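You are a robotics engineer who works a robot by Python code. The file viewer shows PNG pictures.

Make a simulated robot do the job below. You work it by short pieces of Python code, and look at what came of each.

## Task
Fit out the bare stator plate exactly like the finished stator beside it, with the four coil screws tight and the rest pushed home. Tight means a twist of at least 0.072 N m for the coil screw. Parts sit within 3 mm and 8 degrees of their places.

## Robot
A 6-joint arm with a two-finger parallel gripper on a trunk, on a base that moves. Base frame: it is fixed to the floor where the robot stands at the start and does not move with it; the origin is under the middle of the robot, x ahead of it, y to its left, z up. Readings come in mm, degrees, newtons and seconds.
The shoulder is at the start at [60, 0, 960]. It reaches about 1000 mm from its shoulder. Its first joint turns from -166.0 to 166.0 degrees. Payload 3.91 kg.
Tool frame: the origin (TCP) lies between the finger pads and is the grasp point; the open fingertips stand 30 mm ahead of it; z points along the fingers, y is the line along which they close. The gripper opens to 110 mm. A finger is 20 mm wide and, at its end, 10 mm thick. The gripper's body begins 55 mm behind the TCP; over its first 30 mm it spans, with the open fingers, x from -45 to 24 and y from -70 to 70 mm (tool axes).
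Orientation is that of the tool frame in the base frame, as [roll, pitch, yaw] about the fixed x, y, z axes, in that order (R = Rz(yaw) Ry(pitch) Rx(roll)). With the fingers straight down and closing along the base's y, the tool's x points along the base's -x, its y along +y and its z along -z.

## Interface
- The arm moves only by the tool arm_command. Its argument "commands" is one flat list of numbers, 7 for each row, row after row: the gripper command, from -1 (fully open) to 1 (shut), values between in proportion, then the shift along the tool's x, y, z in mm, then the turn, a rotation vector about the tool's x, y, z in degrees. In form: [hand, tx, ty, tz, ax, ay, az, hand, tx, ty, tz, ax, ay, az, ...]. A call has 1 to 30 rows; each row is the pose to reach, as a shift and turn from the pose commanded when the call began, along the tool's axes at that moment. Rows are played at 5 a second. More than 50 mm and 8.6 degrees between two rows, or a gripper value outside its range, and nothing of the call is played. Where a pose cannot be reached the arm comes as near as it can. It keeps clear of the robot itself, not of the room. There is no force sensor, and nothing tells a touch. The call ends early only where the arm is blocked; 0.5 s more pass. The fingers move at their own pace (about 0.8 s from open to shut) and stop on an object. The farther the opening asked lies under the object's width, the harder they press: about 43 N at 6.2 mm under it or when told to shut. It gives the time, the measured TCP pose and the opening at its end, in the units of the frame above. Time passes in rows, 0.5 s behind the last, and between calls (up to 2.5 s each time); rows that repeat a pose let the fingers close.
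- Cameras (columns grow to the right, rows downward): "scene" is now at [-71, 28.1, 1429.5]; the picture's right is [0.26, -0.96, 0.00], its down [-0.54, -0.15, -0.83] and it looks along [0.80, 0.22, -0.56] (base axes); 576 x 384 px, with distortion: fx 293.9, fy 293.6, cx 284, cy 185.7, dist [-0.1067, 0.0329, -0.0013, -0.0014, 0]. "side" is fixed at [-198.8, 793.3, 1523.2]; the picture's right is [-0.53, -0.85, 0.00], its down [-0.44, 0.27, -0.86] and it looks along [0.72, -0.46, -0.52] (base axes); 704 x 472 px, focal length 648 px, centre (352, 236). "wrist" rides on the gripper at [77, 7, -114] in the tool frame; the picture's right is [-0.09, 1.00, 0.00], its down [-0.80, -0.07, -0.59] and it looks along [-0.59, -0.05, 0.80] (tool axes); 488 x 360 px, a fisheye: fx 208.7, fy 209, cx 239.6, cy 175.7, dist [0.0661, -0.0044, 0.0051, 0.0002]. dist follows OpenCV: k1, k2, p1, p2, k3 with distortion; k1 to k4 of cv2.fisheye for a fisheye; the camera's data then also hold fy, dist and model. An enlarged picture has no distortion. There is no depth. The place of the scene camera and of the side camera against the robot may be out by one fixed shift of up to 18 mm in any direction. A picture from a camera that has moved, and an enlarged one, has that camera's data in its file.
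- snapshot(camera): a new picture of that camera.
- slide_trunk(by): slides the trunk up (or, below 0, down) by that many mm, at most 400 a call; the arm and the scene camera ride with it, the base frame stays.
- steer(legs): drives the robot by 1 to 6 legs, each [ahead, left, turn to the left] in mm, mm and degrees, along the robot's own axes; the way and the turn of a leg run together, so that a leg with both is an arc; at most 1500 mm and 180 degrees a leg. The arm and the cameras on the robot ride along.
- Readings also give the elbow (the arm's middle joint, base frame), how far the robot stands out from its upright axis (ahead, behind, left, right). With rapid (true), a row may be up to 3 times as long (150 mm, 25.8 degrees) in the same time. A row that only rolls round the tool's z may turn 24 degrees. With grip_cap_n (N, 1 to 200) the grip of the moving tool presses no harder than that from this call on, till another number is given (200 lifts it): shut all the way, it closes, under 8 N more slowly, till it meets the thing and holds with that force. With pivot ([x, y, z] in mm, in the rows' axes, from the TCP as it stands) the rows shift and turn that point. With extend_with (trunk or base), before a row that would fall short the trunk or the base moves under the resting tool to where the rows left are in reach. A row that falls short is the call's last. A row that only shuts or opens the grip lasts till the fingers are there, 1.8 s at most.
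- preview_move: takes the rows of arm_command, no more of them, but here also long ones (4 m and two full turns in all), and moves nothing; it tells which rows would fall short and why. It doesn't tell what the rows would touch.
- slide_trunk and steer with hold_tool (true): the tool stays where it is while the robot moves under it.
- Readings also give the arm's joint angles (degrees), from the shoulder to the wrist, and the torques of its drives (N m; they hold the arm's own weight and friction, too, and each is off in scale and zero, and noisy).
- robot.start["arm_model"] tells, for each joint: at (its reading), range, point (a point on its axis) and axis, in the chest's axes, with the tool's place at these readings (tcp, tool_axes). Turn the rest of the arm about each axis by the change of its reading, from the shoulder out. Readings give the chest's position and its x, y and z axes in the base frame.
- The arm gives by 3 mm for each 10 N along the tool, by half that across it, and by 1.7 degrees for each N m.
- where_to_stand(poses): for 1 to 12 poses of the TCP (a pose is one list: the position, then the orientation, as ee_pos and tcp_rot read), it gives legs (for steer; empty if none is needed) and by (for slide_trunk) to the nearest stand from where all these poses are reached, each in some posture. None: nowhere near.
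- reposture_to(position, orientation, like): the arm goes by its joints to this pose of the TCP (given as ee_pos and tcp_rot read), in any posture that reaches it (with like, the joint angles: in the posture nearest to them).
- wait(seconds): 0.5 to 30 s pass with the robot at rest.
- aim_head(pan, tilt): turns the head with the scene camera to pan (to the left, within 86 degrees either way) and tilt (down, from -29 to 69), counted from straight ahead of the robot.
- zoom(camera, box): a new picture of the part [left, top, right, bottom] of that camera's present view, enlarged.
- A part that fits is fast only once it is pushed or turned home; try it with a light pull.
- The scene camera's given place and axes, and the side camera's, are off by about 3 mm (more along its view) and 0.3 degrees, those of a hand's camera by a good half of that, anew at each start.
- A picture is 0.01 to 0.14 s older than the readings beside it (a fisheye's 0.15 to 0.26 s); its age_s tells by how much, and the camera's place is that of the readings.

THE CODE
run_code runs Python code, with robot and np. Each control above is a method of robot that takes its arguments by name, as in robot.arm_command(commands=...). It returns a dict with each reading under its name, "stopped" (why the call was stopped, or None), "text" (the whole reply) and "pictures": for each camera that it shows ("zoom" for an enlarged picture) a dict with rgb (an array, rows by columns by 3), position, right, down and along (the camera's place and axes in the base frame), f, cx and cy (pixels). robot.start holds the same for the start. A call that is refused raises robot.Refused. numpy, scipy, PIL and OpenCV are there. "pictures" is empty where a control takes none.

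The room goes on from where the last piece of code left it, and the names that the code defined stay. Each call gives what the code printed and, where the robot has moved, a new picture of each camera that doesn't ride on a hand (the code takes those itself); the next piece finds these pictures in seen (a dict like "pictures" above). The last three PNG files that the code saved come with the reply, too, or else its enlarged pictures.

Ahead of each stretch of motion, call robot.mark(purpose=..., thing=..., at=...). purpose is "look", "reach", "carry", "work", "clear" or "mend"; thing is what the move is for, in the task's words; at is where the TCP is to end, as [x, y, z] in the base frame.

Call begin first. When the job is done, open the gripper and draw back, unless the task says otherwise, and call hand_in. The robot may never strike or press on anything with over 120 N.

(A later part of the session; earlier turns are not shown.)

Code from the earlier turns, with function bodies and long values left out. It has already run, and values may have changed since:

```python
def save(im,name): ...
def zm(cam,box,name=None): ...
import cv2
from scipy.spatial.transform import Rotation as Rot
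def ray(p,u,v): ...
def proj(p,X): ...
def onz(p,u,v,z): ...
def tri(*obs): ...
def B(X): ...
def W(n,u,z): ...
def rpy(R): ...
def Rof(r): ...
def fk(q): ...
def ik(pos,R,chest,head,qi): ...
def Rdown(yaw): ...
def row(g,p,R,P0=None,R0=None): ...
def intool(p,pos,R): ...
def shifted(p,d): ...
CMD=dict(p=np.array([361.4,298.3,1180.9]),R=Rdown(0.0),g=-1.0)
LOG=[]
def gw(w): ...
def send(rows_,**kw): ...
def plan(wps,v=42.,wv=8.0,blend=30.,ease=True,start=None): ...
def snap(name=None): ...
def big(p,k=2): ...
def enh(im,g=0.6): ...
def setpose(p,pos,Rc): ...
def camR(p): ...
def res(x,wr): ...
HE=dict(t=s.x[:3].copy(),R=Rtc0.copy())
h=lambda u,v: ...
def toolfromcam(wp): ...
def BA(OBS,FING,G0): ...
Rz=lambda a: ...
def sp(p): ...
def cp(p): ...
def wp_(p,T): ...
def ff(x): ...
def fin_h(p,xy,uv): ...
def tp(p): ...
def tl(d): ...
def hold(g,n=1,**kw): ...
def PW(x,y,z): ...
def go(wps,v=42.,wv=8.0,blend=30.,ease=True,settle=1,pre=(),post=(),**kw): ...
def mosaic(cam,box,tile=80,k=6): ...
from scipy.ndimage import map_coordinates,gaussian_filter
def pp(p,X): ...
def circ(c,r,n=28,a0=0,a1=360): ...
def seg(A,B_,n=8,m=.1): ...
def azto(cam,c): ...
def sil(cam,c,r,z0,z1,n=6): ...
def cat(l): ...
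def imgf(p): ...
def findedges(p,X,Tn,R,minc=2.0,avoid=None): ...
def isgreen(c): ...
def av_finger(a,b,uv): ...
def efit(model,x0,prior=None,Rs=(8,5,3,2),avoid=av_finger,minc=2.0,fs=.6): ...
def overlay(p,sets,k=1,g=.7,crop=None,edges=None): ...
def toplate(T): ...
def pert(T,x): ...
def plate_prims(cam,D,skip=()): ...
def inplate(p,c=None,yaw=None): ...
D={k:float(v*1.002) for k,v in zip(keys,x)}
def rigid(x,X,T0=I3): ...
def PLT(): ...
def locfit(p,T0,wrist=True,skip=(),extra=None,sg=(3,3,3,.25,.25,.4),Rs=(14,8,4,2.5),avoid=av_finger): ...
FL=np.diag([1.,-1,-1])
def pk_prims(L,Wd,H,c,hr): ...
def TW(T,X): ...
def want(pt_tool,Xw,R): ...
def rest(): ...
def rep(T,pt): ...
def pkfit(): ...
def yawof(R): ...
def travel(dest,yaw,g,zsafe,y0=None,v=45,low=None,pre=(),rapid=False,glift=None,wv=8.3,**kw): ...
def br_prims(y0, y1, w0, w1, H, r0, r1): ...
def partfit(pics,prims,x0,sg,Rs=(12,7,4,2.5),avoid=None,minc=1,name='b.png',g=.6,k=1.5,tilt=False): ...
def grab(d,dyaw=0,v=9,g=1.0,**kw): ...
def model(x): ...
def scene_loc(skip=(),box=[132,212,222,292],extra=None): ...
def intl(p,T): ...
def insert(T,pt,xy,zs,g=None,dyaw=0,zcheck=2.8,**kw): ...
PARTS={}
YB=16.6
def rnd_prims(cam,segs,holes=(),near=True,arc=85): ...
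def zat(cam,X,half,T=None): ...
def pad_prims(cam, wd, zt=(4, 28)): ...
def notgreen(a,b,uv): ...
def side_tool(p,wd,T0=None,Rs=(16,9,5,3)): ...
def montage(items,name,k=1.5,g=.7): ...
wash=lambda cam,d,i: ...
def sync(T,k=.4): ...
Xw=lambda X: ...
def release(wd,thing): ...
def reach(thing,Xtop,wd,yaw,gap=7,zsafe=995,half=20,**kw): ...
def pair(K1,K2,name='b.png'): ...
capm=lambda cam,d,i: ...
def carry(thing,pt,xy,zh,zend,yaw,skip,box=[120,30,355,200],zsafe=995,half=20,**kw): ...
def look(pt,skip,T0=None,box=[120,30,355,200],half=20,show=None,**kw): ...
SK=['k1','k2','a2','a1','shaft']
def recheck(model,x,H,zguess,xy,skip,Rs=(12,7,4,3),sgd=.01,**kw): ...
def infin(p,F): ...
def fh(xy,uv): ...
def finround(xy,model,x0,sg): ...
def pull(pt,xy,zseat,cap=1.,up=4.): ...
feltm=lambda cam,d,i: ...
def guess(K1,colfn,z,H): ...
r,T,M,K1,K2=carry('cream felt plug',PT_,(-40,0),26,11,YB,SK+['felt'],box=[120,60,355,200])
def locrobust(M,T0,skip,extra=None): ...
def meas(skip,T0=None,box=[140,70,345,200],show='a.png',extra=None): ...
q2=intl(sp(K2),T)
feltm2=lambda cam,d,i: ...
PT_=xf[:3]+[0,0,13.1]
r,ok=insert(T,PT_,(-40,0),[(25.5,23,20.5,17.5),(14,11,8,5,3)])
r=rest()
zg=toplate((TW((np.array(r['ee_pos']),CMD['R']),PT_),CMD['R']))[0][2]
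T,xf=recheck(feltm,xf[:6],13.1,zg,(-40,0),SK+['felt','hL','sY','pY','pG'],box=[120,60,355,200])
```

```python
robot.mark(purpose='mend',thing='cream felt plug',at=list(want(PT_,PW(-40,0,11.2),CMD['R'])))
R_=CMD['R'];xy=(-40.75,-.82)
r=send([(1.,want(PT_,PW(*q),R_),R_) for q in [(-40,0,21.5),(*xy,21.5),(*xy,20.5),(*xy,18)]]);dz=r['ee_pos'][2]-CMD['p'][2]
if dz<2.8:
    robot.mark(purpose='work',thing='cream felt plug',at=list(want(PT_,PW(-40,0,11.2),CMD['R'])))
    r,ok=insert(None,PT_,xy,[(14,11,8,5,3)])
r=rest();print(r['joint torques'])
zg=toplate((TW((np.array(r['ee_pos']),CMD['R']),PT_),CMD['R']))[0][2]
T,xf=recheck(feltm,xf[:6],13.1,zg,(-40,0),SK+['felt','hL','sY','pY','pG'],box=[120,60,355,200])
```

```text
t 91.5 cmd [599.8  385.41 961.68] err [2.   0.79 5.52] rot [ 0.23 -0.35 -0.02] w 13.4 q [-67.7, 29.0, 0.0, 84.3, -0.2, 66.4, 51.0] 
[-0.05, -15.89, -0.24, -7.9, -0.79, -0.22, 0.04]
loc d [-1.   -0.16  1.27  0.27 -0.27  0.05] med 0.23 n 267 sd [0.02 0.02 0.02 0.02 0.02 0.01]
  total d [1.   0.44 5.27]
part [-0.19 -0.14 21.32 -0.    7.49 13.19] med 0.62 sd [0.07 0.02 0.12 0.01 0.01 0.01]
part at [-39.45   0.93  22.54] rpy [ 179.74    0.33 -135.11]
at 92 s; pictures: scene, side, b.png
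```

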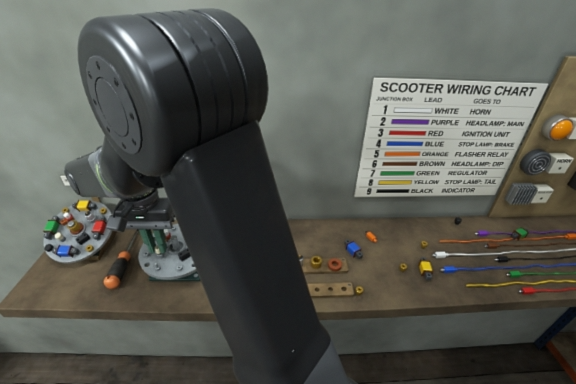

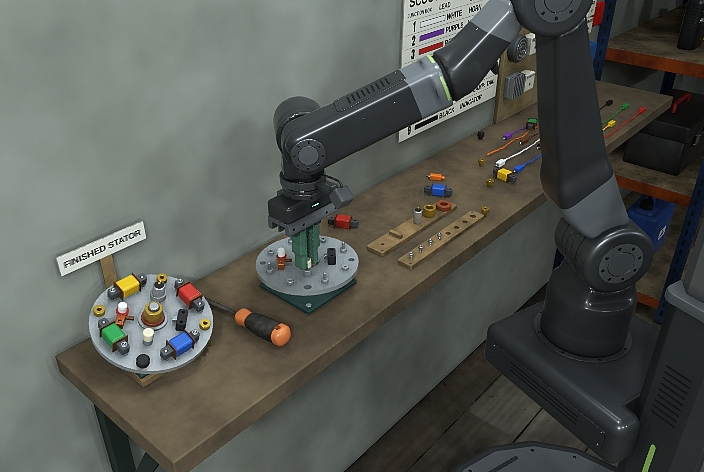

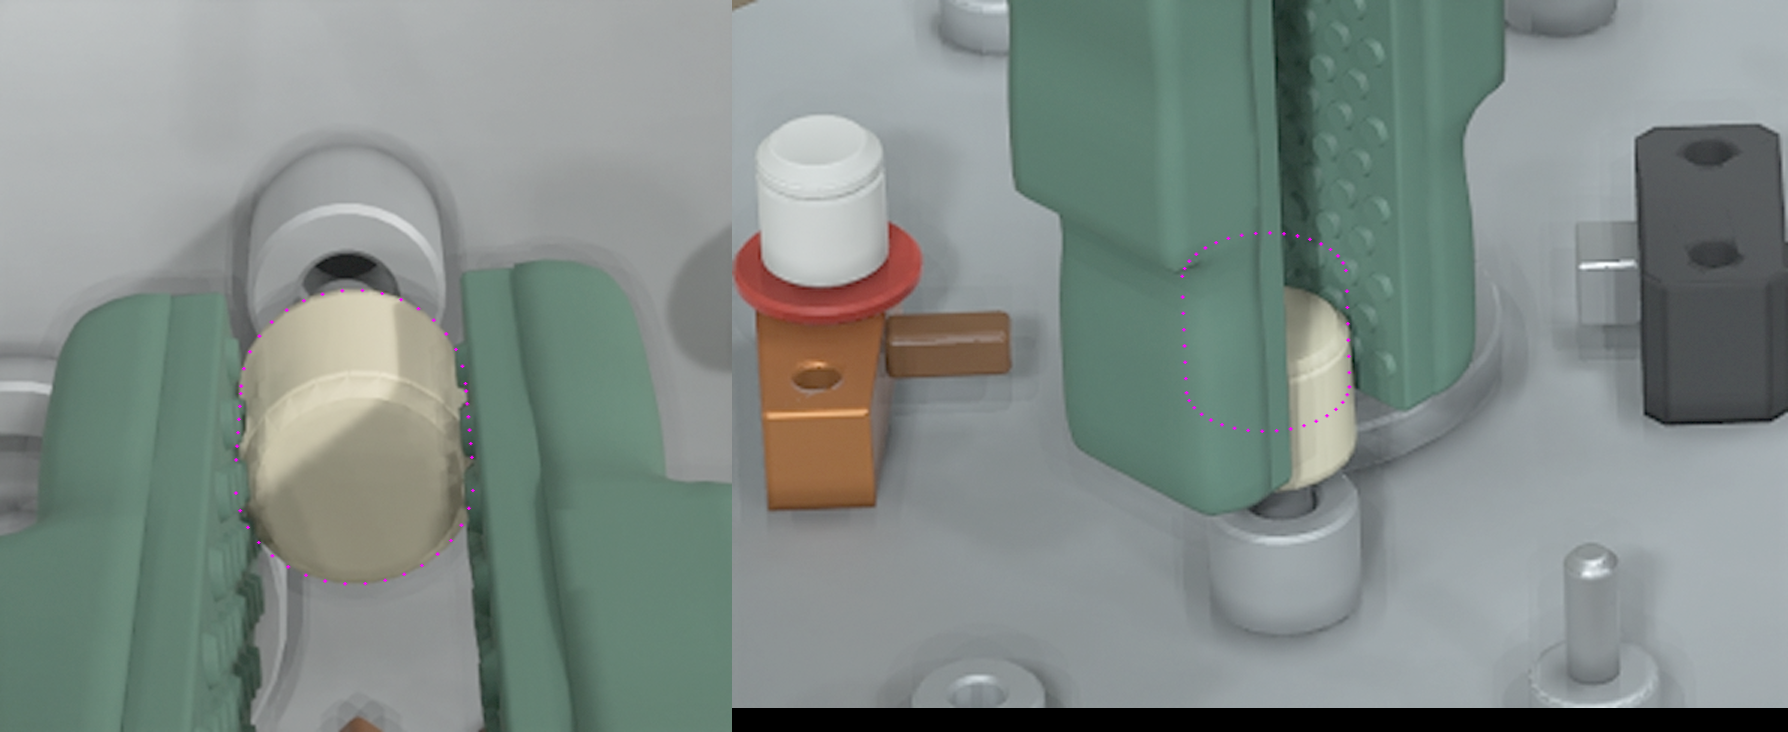

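```python
robot.mark(purpose='work',thing='cream felt plug',at=list(want(PT_,PW(-40,0,11.2),CMD['R'])))
r,ok=insert(None,PT_,xy,[(15,12,9,6,3)])
r=rest();print(r['joint torques'])
def zread(r,pt): return toplate((TW((np.array(r['ee_pos']),CMD['R']),pt),CMD['R']))[0][2]
SKF=SK+['felt','hL','sY','pY','pG']
T,xf=recheck(feltm,xf[:6],13.1,zread(r,PT_),(-40,0),SKF,box=[120,60,355,200])
```

```text
t 93.2 cmd [599.8  385.41 946.68] err [-0.2   1.09  7.82] rot [-0.05 -0.12  0.08] w 13.4 q [-67.7, 30.0, 0.0, 85.0, -0.1, 65.0, 51.0] 
[-0.66, -7.53, -0.13, -2.28, 0.34, -0.92, 0.09]
loc d [ 0.2  -0.38 -0.37  0.15 -0.13  0.05] med 0.24 n 246 sd [0.02 0.02 0.02 0.02 0.02 0.01]
  total d [0.1  0.22 0.63]
part [-0.05  0.06 21.18 -0.    7.49 13.19] med 1.09 sd [0.03 0.02 0.05 0.01 0.01 0.01]
part at [-40.23   0.41  11.6 ] rpy [ 179.82    0.17 -135.12]
at 94 s; pictures: scene, side, b.png
```

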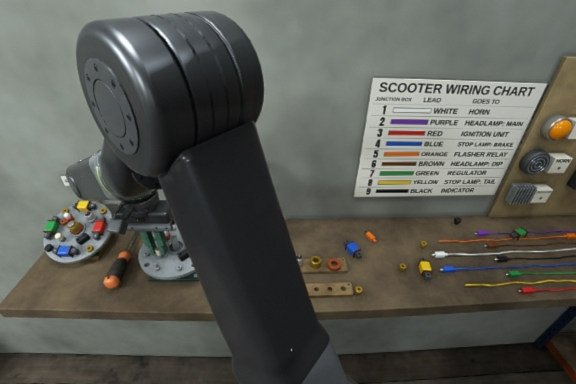

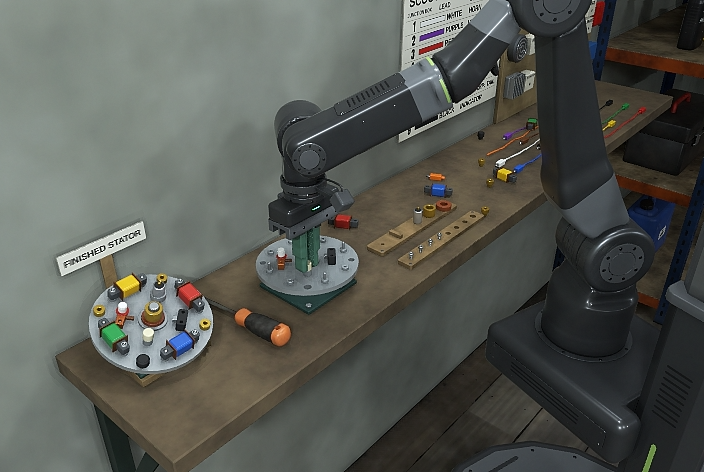

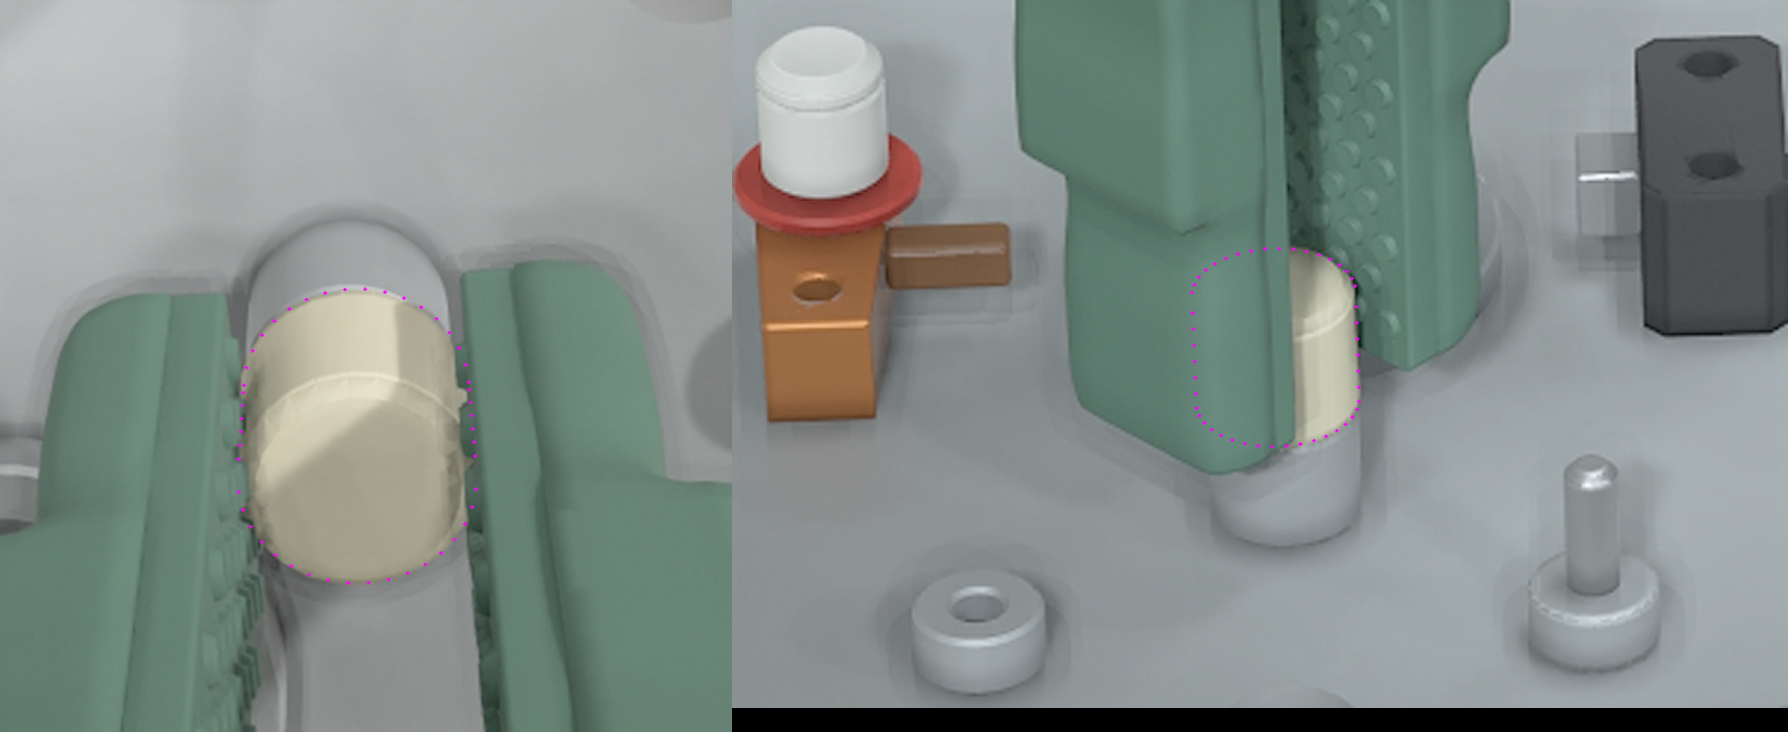

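```python
def pullcheck(model,x,H,xy,zseat,skip,cmdxy=None,box=[120,60,355,200],up=4.,**kw):
    pt=x[:3]+[0,0,H]
    r=pull(pt,cmdxy or xy,zseat,up=up);print(r['joint torques'],r['gripper_width'])
    T,M,K1,K2=look(pt,skip,box=box,**kw);best=None
    Xt=T[1].T@(PW(*xy,zseat+H)-T[0])
    print('if fast z=',round(Xt[2],2),' if loose z=',round(x[2],2))
    y=partfit([tp(K1),intl(sp(K2),T)],model,[*Xt,*x[3:]],[2,2,3,.01]+[.01]*(len(x)-4),avoid=av_finger,Rs=(10,6,4,3));rep(T,y[:3]);return T,y
T,y=pullcheck(feltm,xf,13.1,(-40,0),11.6,SKF,cmdxy=(-40.3,-.2))
```

```text
t 96.0 cmd [600.56 385.62 959.22] err [ 0.64 -1.02 -2.12] rot [-0.23  0.14 -0.02] w 14.3 q [-67.5, 29.6, 0.0, 84.6, 0.1, 65.9, 50.7] 
[-0.27, -16.09, -0.74, -7.51, -0.99, -0.08, 0.07] 14.3
loc d [ 0.07 -0.14  0.37 -0.09  0.16  0.06] med 0.2 n 247 sd [0.02 0.02 0.02 0.02 0.02 0.01]
  total d [ 1.37  0.46 -0.63]
if fast z= 24.55  if loose z= 21.18
part [ 0.9   0.02 24.88  0.    7.48 13.19] med 0.79 sd [0.02 0.01 0.03 0.01 0.01 0.01]
part at [-39.99   0.07  24.38] rpy [ 179.96   -0.18 -135.1 ]
at 97 s; pictures: scene, side, b.png
```

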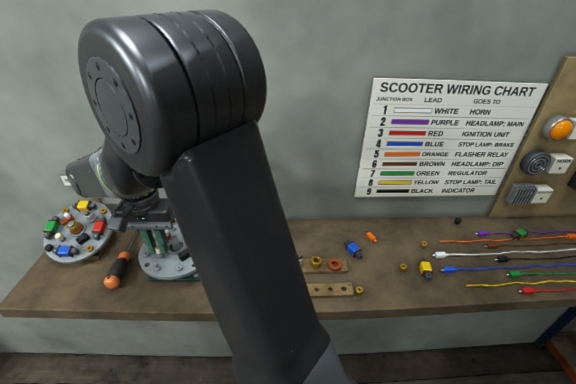

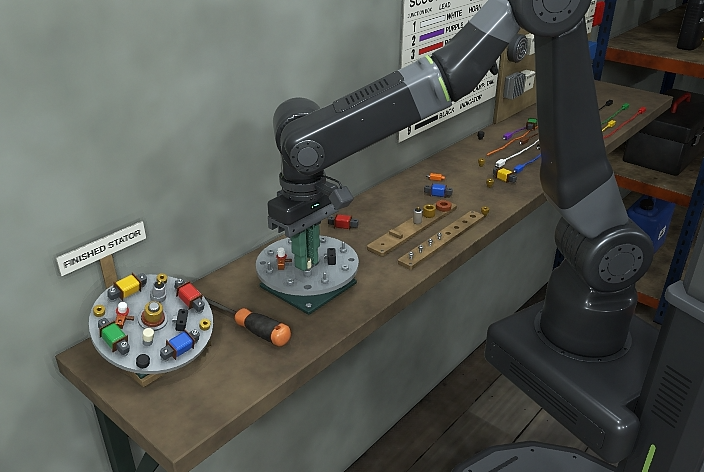

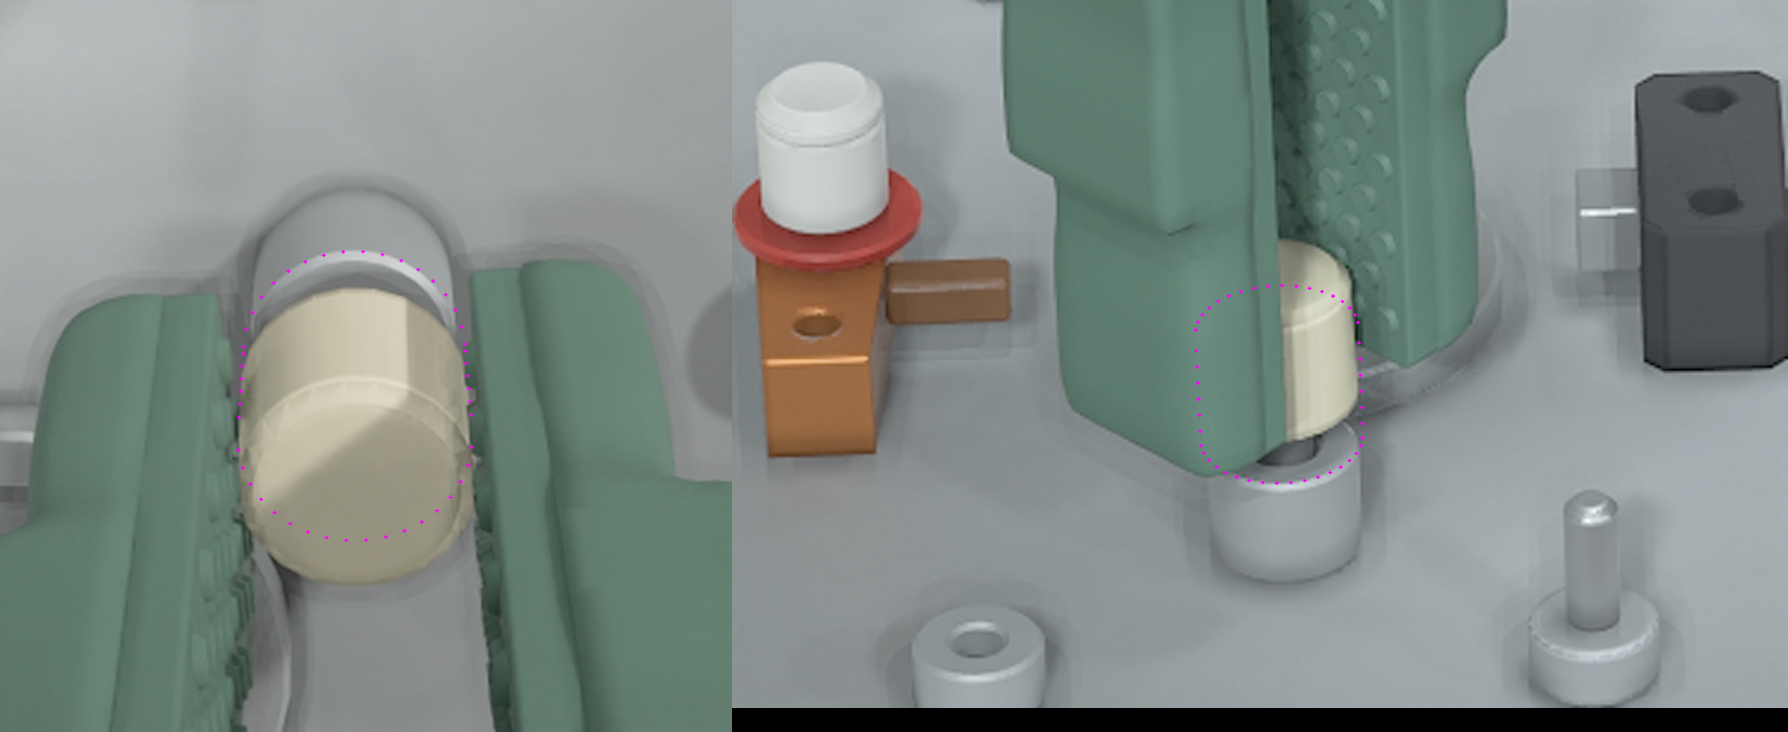

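```python
r=send([(gw(22),CMD['p'],CMD['R'])],grip_cap_n=200);r=rest()
T,M,K1,K2=look(PT_,SKF,box=[120,60,355,200])
Xt=T[1].T@(PW(-40,0,25)-T[0])
y=partfit([tp(K1),intl(sp(K2),T)],feltm,[*Xt,0,7.48,13.15],[2,2,3,.01,.01,.01],avoid=av_finger,Rs=(10,6,4,3));rep(T,y[:3])
print('finished',finround((-40,0),feltm,[24.4,7.48,13.15],[2,.05,.05]))
```

```text
t 97.3 cmd [600.56 385.62 959.22] err [ 1.04 -1.22 -2.02] rot [-0.18 -0.37 -0.03] w 22.1 q [-67.6, 29.5, 0.0, 84.9, -0.4, 65.5, 51.1] 
loc d [-0.37 -0.23  0.28 -0.04 -0.31  0.06] med 0.2 n 241 sd [0.02 0.02 0.02 0.02 0.02 0.01]
  total d [ 1.63  0.37 -0.72]
part [ 1.11  0.2  24.55 -0.    7.49 13.15] med 0.29 sd [0.02 0.01 0.03 0.01 0.   0.01]
part at [-39.83   0.21  24.6 ] rpy [-179.96    0.29 -135.1 ]
finished (array([24.83,  7.4 , 13.07]), np.float64(0.38))
at 98 s; pictures: scene, side, b.png
```

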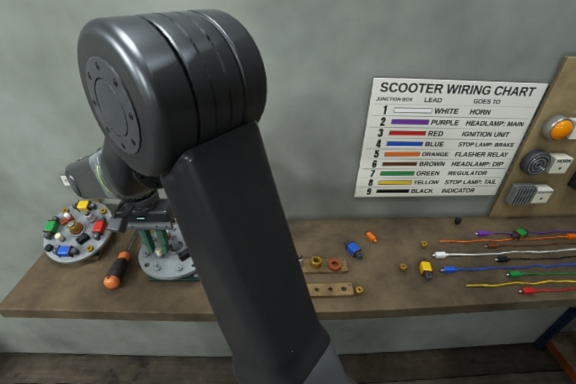

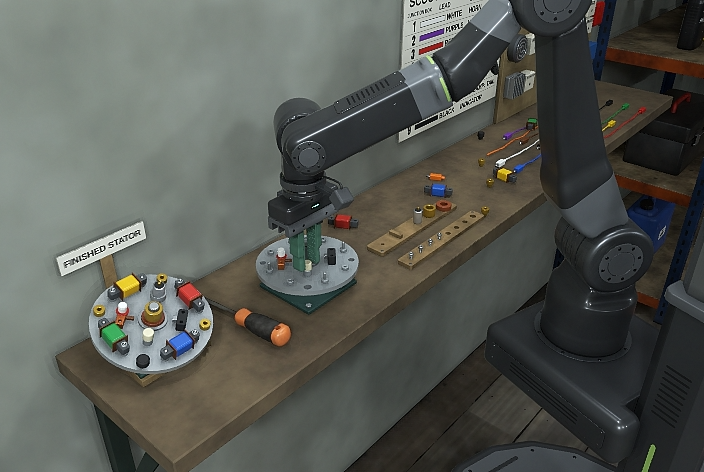

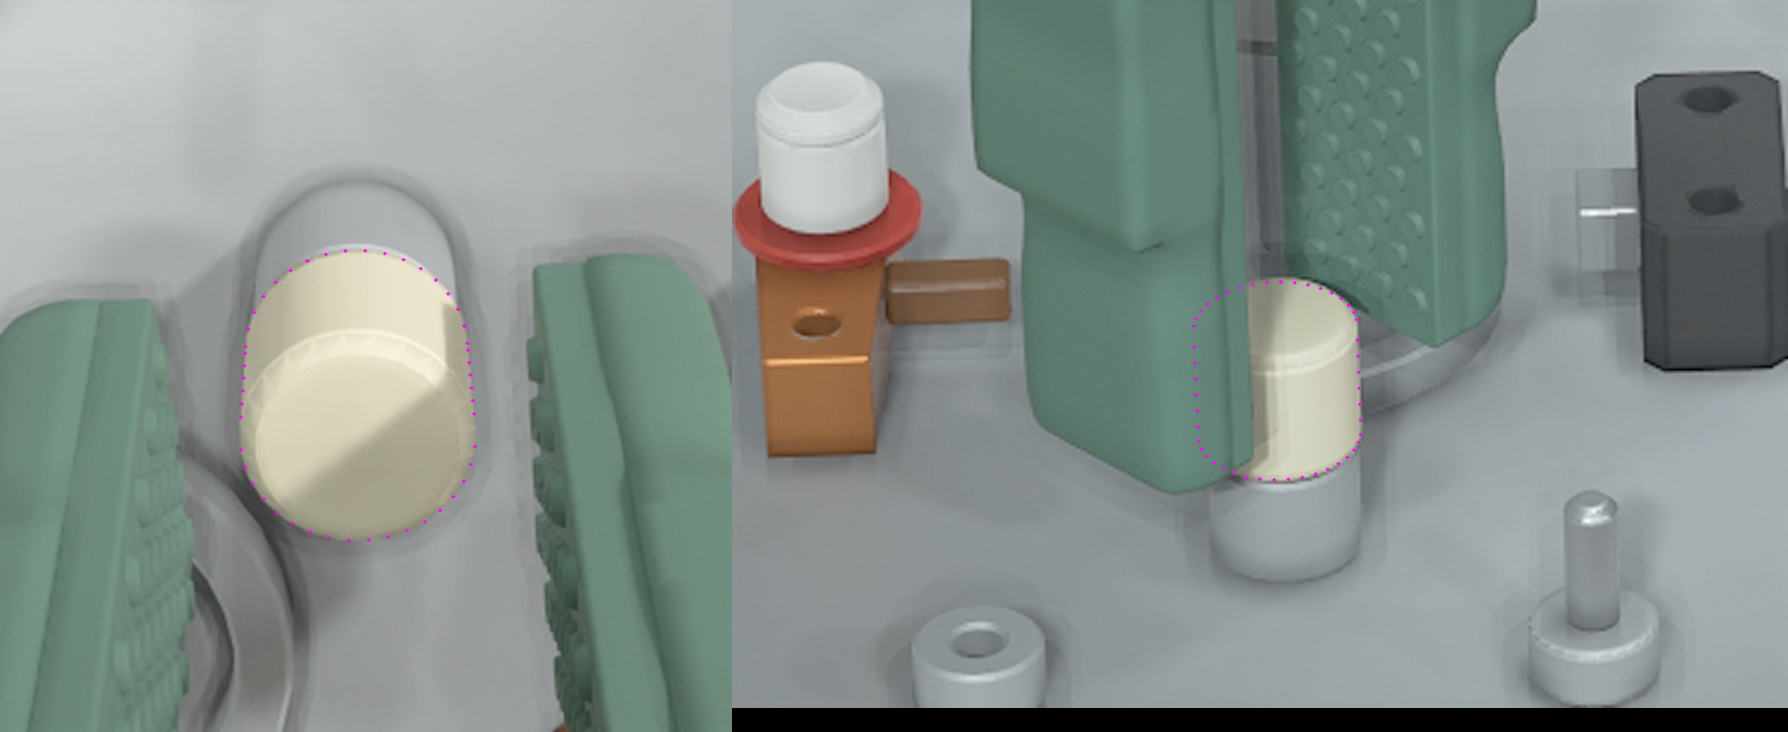

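```python
CMD['p']=CMD['p']+np.array([1.0,.27,-.4]);CMD['R']=Rot.from_rotvec(np.radians([.08,-.1,.03])).as_matrix()@CMD['R']
def insert(T,pt,xy,zs,g=None,dyaw=0,zcheck=2.8,k=.35,rho=.35,**kw):
    global RES
    if T is not None:
        d=T[0]-CMD['p'];CMD['p']=CMD['p']+k*d;dr=Rot.from_matrix(T[1]@CMD['R'].T).as_rotvec();CMD['R']=Rot.from_rotvec(.2*dr).as_matrix()@CMD['R']
        RES=(1-k)*d*rho+(T[1]-CMD['R'])@np.array(pt)
        print('offset',d,'res',RES)
    R=Rz(dyaw)@CMD['R'];g=CMD['g'] if g is None else g
    for i,st_ in enumerate(zs):
        r=send([(g,want(pt,PW(xy[0],xy[1],z),R)-RES,R) for z in st_],**kw)
        dz=r['ee_pos'][2]-CMD['p'][2]
        if r['stopped']:
            CMD['p']=np.array(r['ee_pos'],float);CMD['R']=Rof(r['tcp_rot']);print('BLOCKED');return r,False
        if i<len(zs)-1 and dz>zcheck: print('HANGS',dz);return r,False
    return r,True
r,K1,K2=reach('condenser',PARTS['cond'],27,YB,zsafe=1000,half=24)
Th,Xp=side_tool(K2,r['gripper_width']);q2=intl(sp(K2),Th)
condm=lambda cam,d,i:rnd_prims(cam,[(d[0],-1.5,-d[1]+.8,'fsb')],[(d[2],0)])
X0=guess(K1,lambda im:(im.max(2)<48)&(np.ptp(im,axis=2)<9),37,0);print(X0);pair(K1,K2,'a.png')
xk=partfit([tp(K1),q2],condm,[*X0,0,9,27.7,7],[2,2,2,.01,1,1,1],avoid=av_finger,Rs=(14,9,5,3))
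```

```text
t 101.1 cmd [701.31  82.24 931.71] err [ 0.09 -2.24  0.29] rot [-0.1  -0.03  0.1 ] w 26.6 q [-28.4, 18.3, 0.0, 106.5, -0.1, 55.3, 11.7] 
side tool d [ 0.44 -0.18  0.29] med 0.2 15
[ 0.72  2.75 37.  ]
part [ 1.47  2.78 35.22  0.    8.97 27.4   6.96] med 0.46 sd [0.01 0.01 0.03 0.01 0.01 0.04 0.01]
at 102 s; pictures: scene, side, a.png, b.png
```

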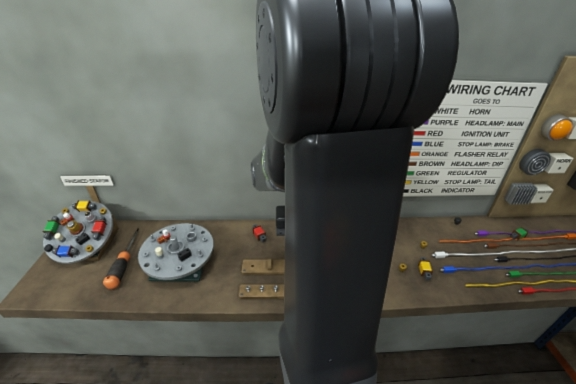

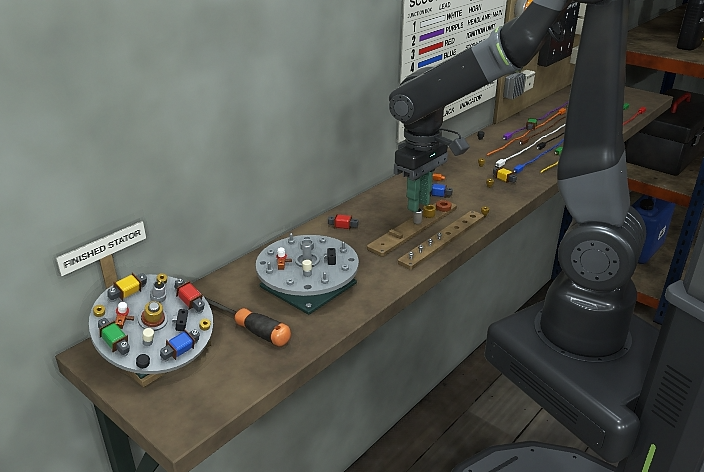

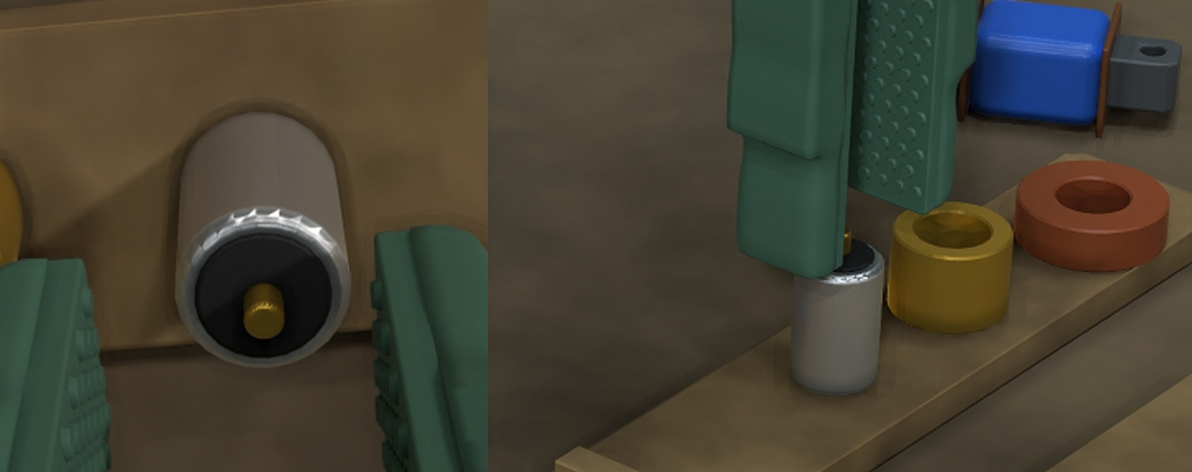

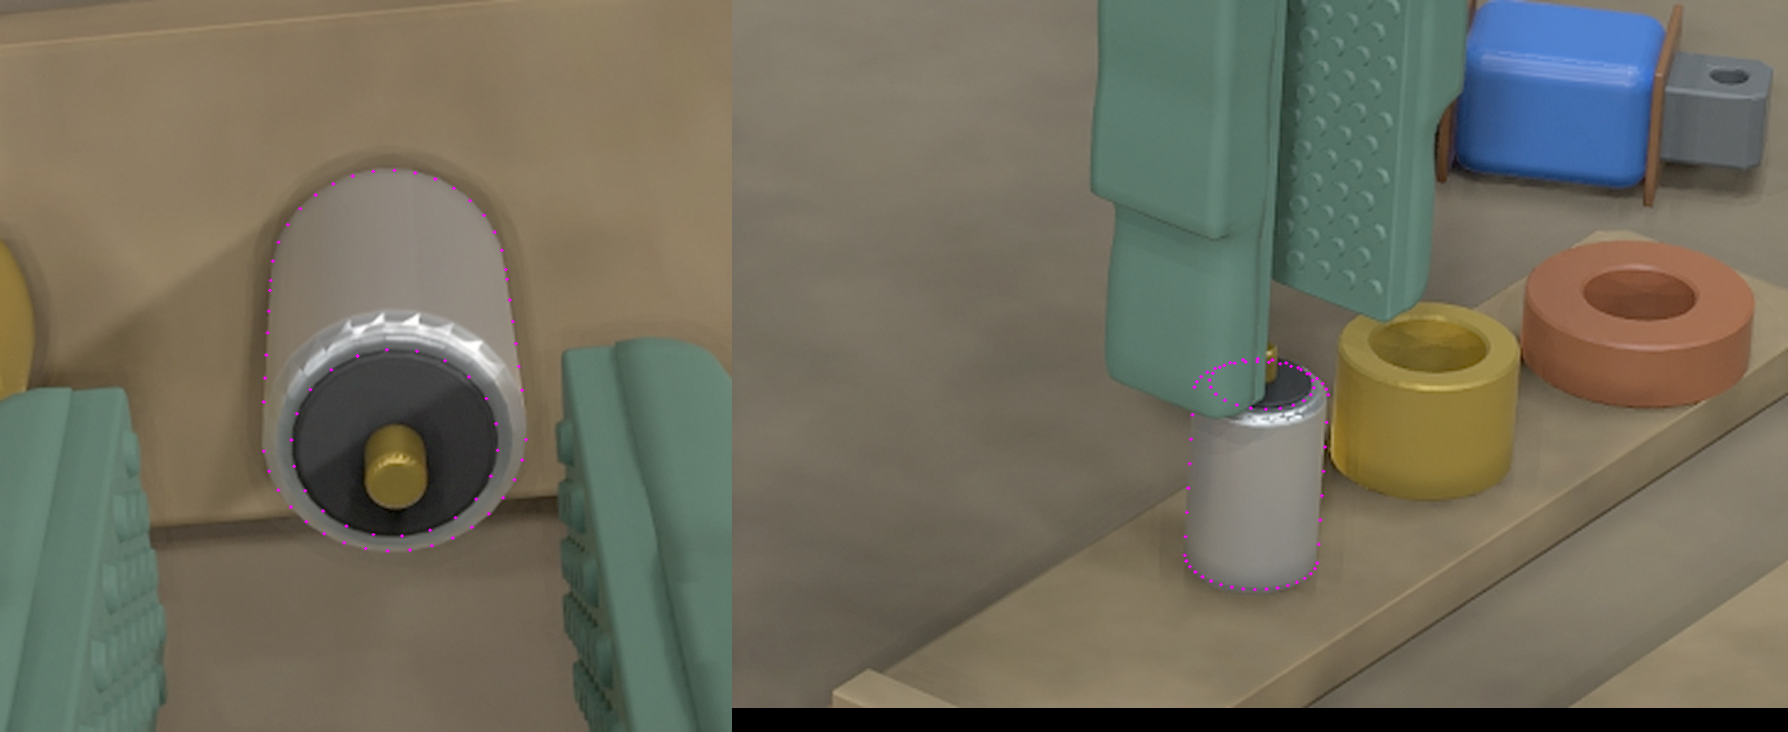

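```python
def hitbox(o,X,lo,hi):
    d=X-o;d=np.where(np.abs(d)<1e-9,1e-9,d);t0=(np.array(lo)-o)/d;t1=(np.array(hi)-o)/d
    a=np.minimum(t0,t1).max(1);b=np.maximum(t0,t1).min(1);return (a<b)&(a<1)&(b>0)
def hitcyl(o,X,c,r_,z0,z1):
    d=X-o;oc=o[:2]-np.array(c);A=(d[:,:2]**2).sum(1);Bq=d[:,:2]@oc;C=oc@oc-r_*r_;disc=Bq*Bq-A*C;s=np.sqrt(np.maximum(disc,0))
    ta,tb=(-Bq-s)/A,(-Bq+s)/A;u0=(z0-o[2])/d[:,2];u1=(z1-o[2])/d[:,2]
    a=np.maximum(ta,np.minimum(u0,u1));b=np.minimum(tb,np.maximum(u0,u1));return (disc>0)&(a<b)&(a<1)&(b>0)
OCC=[('b',0,(-15,-49,0),(15,-28,17)),('b',0,(-24,26,0),(8,51,12)),('c',(0,43),10,10,27),('c',(-40,0),8.5,9,25.5),('c',(0,0),7.2,0,34)]
def visible(X,T,wd,held=None):
    """X in plate frame"""
    Tp=toplate(T);cam=Tp[0]+Tp[1]@HE['t'];Xt=(X-Tp[0])@Tp[1];ct=HE['t']
    h_=hitbox(ct,Xt,(-46,-71,-100),(25.5,71,-54))
    for s_ in(-1,1):
        ys=sorted([s_*(wd/2-1),s_*(wd/2+12)]);h_|=hitbox(ct,Xt,(-11.5,ys[0],-60),(11.5,ys[1],31))
        ys=sorted([s_*(wd/2-1),s_*(wd/2+17)]);h_|=hitbox(ct,Xt,(-11.5,ys[0],-60),(11.5,ys[1],8))
    if held is not None: h_|=hitbox(ct,Xt,*held)
    for o in OCC:
        if o[0]=='c': h_|=hitcyl(cam,X,*o[1:])
        else: R=Rz(-o[1]);h_|=hitbox(R@cam,X@R.T,o[2],o[3])
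    return ~h_
GONE={'k1','k2','a1','a2'};EXTRA=[];HELD=[None]
def locrobust(M,T0,skip=(),extra=None):
    imgf(M);cam=inplate(wp_(M,T0))['position'];pr=plate_prims(cam,D,set(skip)|GONE)
    X,Tn=cat(list(pr.values())+[f(cam) for f in EXTRA]);k=visible(X,T0,LOG[-1]['r']['gripper_width'],HELD[0]);X=X[k];Tn=Tn[k]
    c,R=PLT();X=X@R.T+c;Tn=Tn@R.T
    im=imgf(M);gm=np.sqrt(sum(cv2.Sobel(im[...,k],cv2.CV_32F,a,1-a)**2 for k in range(3) for a in(0,1)));gm=gaussian_filter(np.minimum(gm,80),2.5)
    best=[]
    for dx in np.arange(-4.2,4.3,.7):
        for dy in np.arange(-4.2,4.3,.7):
            for dz in np.arange(-4,4.1,1.):
                uv=pp(wp_(M,(T0[0]+[dx,dy,dz],T0[1])),X);best.append((map_coordinates(gm,[uv[:,1]-.5,uv[:,0]-.5],order=0,mode='constant').sum(),dx,dy,dz))
    b=max(best);T1=(T0[0]+b[1:],T0[1]);sg=np.array((3,3,3,.25,.25,.4))
    x,inf=efit(lambda x:[(wp_(M,pert(T1,x)),X,Tn)],np.zeros(6),lambda x:x/sg*.4,Rs=(8,5,3,2.5));inf['X']=X;T=pert(T1,x)
    print('loc d',T[0]-T0[0],x[3:],'med',round(inf['med'],2),'n',inf['n'],'sd',inf['sd']*.4);return T,inf
for k in('sleeve','seal'): PARTS[k]=PARTS[k]+[-1,2,0]
r=grab([1.5,2.8,15.7])
assert not r['stopped'] and 16<r['gripper_width']<19
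PT_=np.array([0,0,47.7]);HELD[0]=((-11,-10,10),(11,10,49))
BOX=[120,55,355,200]
r,T,M,K1,K2=carry('condenser',PT_,(43,0),16,.3,YB,[],box=BOX,zsafe=1010,half=24)
q2=intl(sp(K2),T)
xk=partfit([tp(K1),q2],condm,[0,0,19.5,0,8.97,27.4,6.96],[2,2,2,.01,.03,.05,.05],avoid=av_finger,Rs=(14,8,4,3))
PT_=xk[:3]+[0,0,28.2];rep(T,PT_);
```

```text
t 103.4 cmd [699.07  84.5  916.01] err [-0.27 -1.    0.39] rot [-0.22  0.04  0.2 ] w 16.6 q [-29.2, 19.7, 0.0, 108.0, -0.1, 52.5, 12.5] 
t 106.1 cmd [674.07 346.54 973.04] err [-0.37  0.36 -1.14] rot [-0.12  0.07  0.2 ] w 16.6 q [-57.8, 29.8, 0.0, 81.8, 0.0, 68.6, 41.1] 
loc d [-0.17  0.94 -0.4 ] [-0.07  0.22  0.1 ] med 0.32 n 244 sd [0.03 0.02 0.02 0.02 0.02 0.01]
part [-1.1  -0.11 20.54 -0.    8.98 27.46  7.04] med 0.69 sd [0.02 0.01 0.04 0.01 0.01 0.03 0.01]
part at [43.13  1.3  14.55] rpy [-179.99   -0.23 -135.09]
at 107 s; pictures: scene, side, b.png
```

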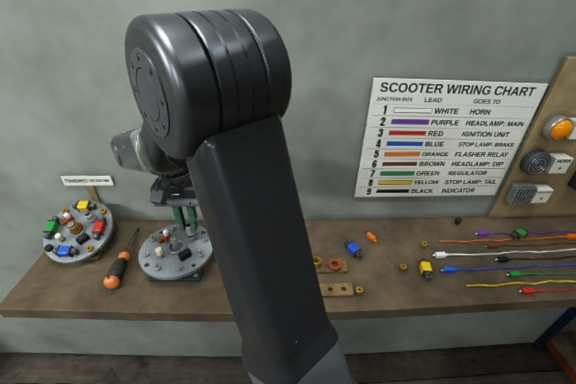

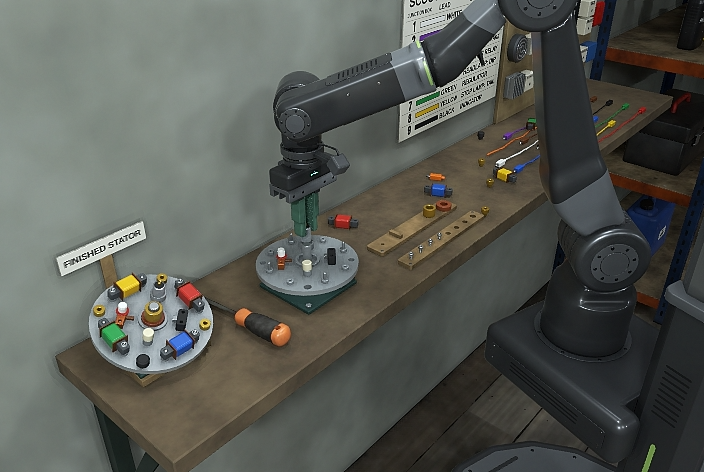

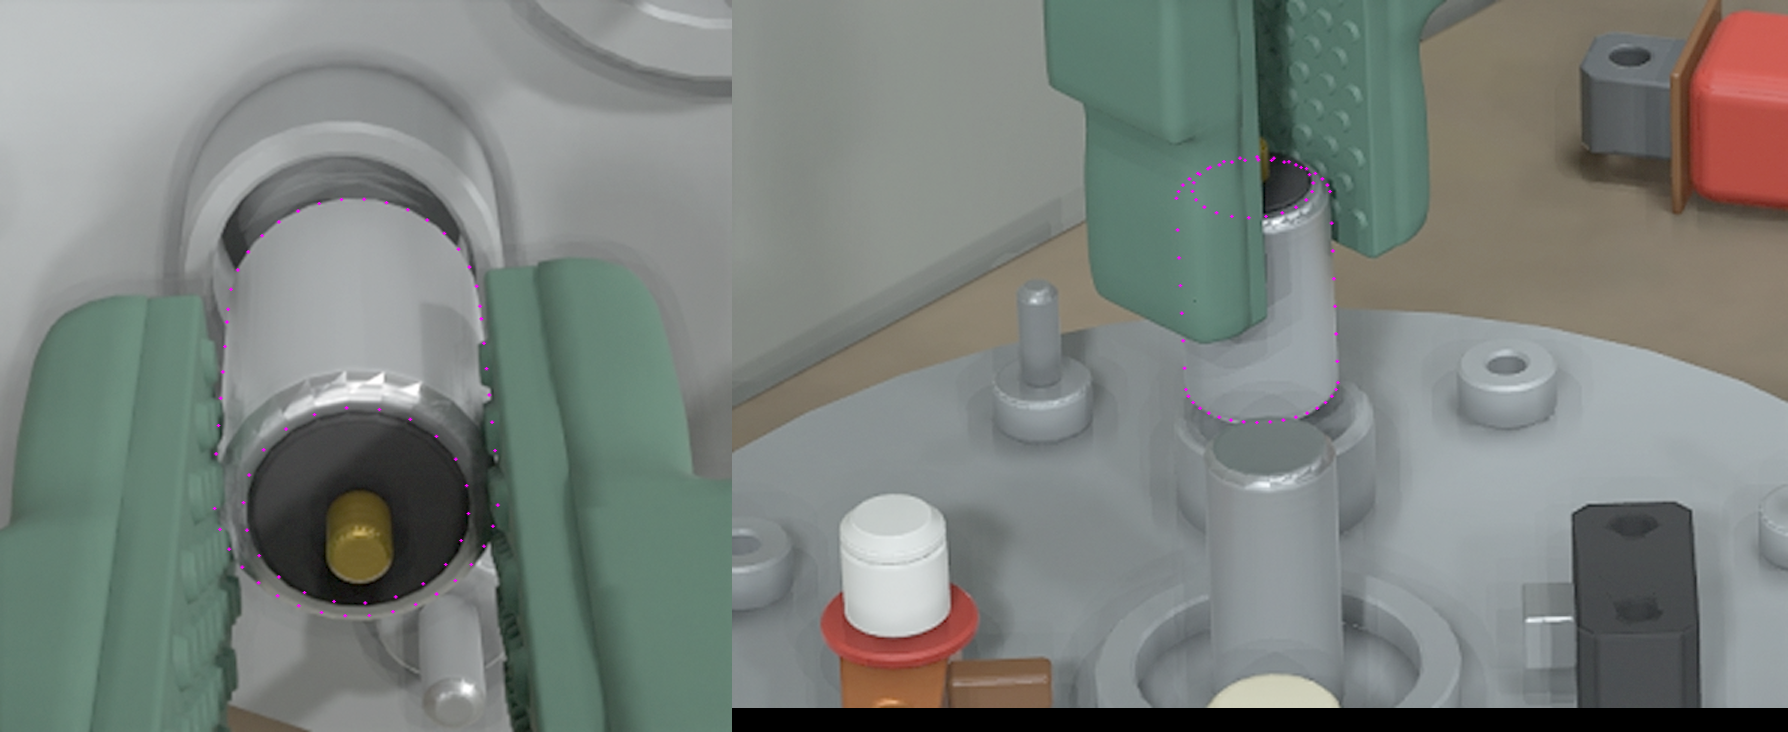

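```python
robot.mark(purpose='work',thing='condenser',at=list(want(PT_,PW(43,0,.3),CMD['R'])))
r,ok=insert(T,PT_,(42.95,0),[(13.7,12,10,7),(4,1,-2,-5,-8)]);r=rest();print(r['joint torques'],ok)
condm=lambda cam,d,i:rnd_prims(cam,[(d[0],-2.0,-12,'fs')],[(d[2],0)])
xk[2]-=.5;PT0=PT_.copy()
T,xk=recheck(condm,xk,28.7,zread(r,PT_),(43,0),[],box=BOX,half=24)
print('finished',finround((43,0),condm,[28.6,8.97,27.4,6.96],[2,.05,.05,.05]))
```

```text
offset [-0.17  0.94 -0.4 ] res [-0.19  0.16 -0.09]
t 107.8 cmd [673.17 346.2  965.18] err [ 1.43 -1.3   1.52] rot [-0.07  0.24  0.08] w 16.6 q [-57.6, 30.1, 0.0, 82.6, 0.3, 67.4, 40.8] 
t 109.0 cmd [673.17 346.2  950.18] err [-0.37 -1.4   7.52] rot [0.08 0.08 0.18] w 16.6 q [-57.7, 30.8, 0.0, 83.2, 0.2, 66.0, 40.8] 
[0.57, -8.57, -0.59, -2.18, -0.35, -0.2, 0.07] True
loc d [ 0.2  -0.2  -0.25] [0.25 0.16 0.13] med 0.33 n 222 sd [0.02 0.02 0.02 0.01 0.02 0.01]
part [-1.42 -0.01 20.67 -0.    8.99 27.46  7.03] med 0.5 sd [0.03 0.01 0.05 0.01 0.01 0.01 0.01]
part at [43.19  0.34 -1.26] rpy [ 179.71   -0.13 -135.04]
finished (array([28.47,  8.97, 27.4 ,  6.99]), np.float64(0.29))
at 110 s; pictures: scene, side, b.png
```

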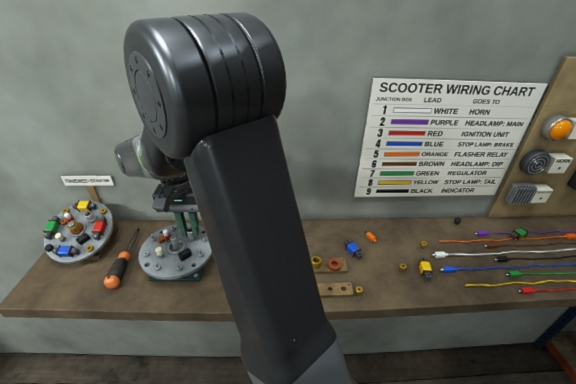

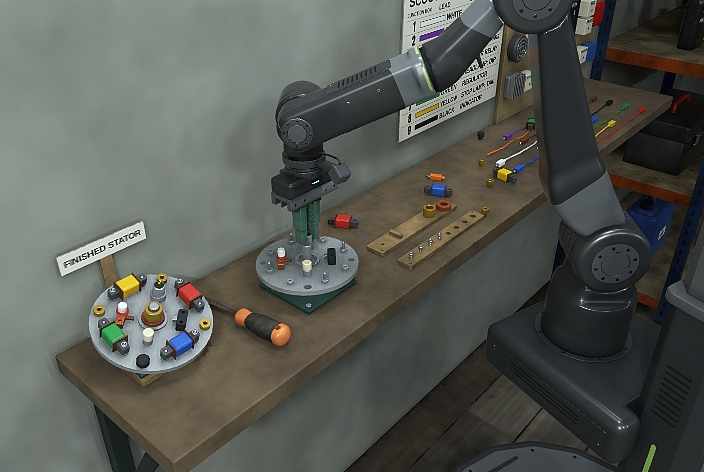

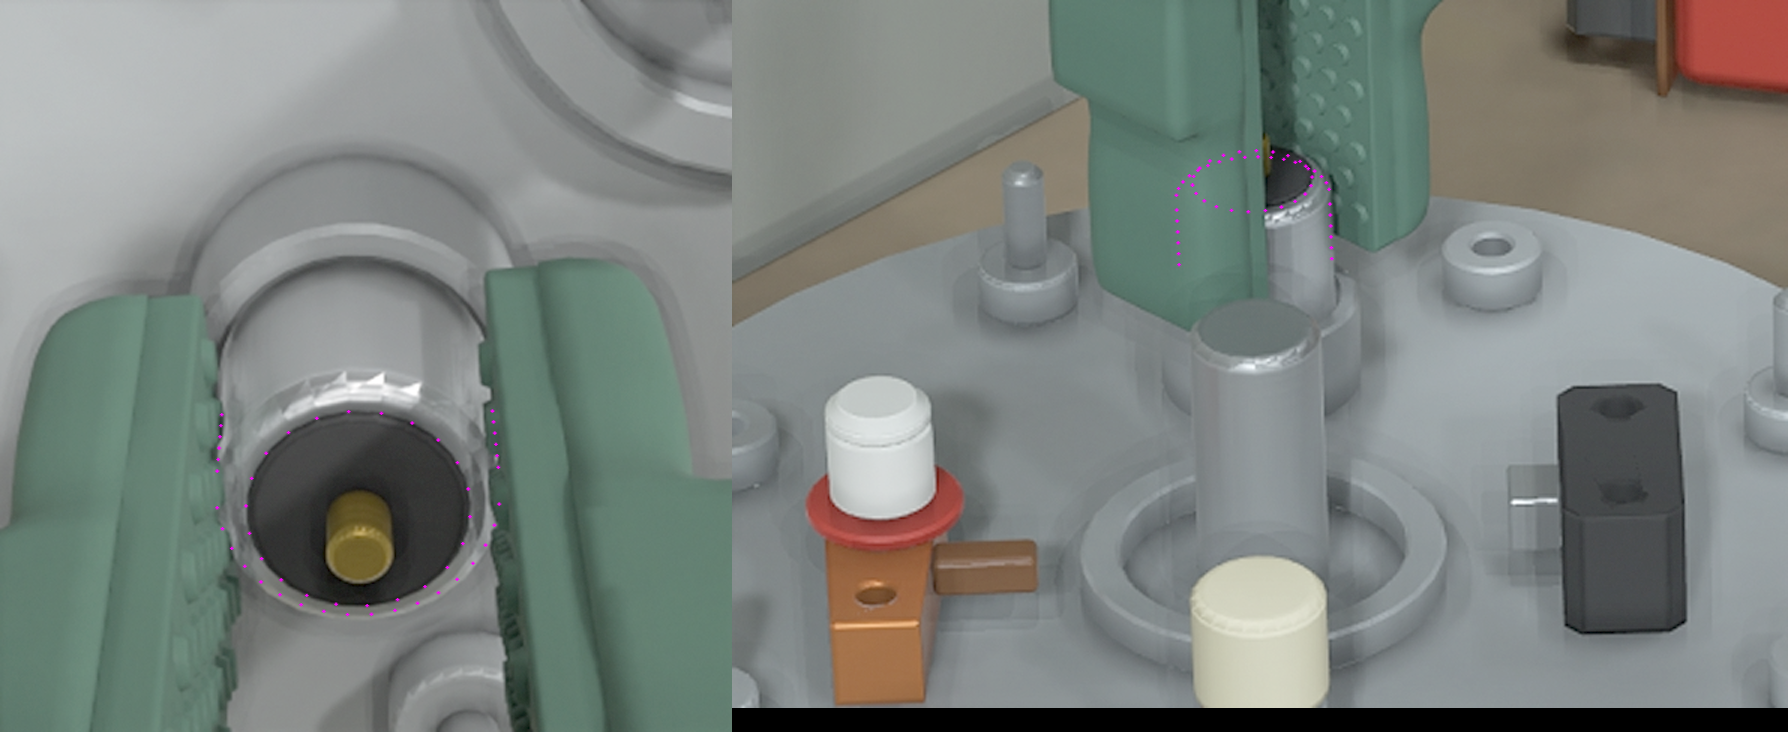

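```python
def pull(pt,xy,zseat,cap=1.,up=4.):
    R=CMD['R'];z0=toplate((TW((CMD['p'],R),pt),R))[0][2]
    r=send([(1.,want(pt,PW(*xy,z),R)-RES*[1,1,0],R) for z in ((z0+zseat)/2,zseat-1.2,zseat-.9,zseat-.6,zseat-.3,zseat+up/2,zseat+up)],grip_cap_n=cap)
    return rest()
def pullcheck(model,x,H,xy,zseat,box=BOX,up=3.5,half=20):
    pt=x[:3]+[0,0,H]
    r=pull(pt,xy,zseat,up=up);print(r['joint torques'],r['gripper_width'])
    T,M,K1,K2=look(pt,[],box=box,half=half);Xt=T[1].T@(PW(*xy,zseat+H)-T[0]);ims=[]
    for q,i in((tp(K1),0),(intl(sp(K2),T),1)):
        sets=[]
        for c,col in((Xt,(0,255,0)),(x[:3],(255,0,0))):
            R=FL@Rz(x[3]);X,_=model(R.T@(q['position']-c),x[4:],i);sets.append((X@R.T+c,col))
        ims.append(overlay(q,sets,k=1.5)[:708])
    save(np.hstack(ims),'b.png');print('green = fast',Xt,'red = came along',x[:3]);return T
T=pullcheck(condm,xk,28.7,(43.1,.2),-1.26,half=24)
```

```text
t 111.4 cmd [673.13 346.12 960.95] err [ 1.27 -1.12 -1.75] rot [-0.14  0.12 -0.32] w 17.6 q [-57.7, 30.6, 0.0, 83.0, 0.1, 66.5, 41.3] 
[-0.52, -17.9, -0.46, -7.64, -0.89, 0.19, 0.06] 17.5
loc d [ 0.82  0.27 -1.32] [ 0.01  0.14 -0.24] med 0.37 n 229 sd [0.02 0.02 0.02 0.02 0.02 0.01]
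green = fast [-0.45  0.16 22.85] red = came along [-1.42 -0.01 20.67]
at 112 s; pictures: scene, side, b.png
```

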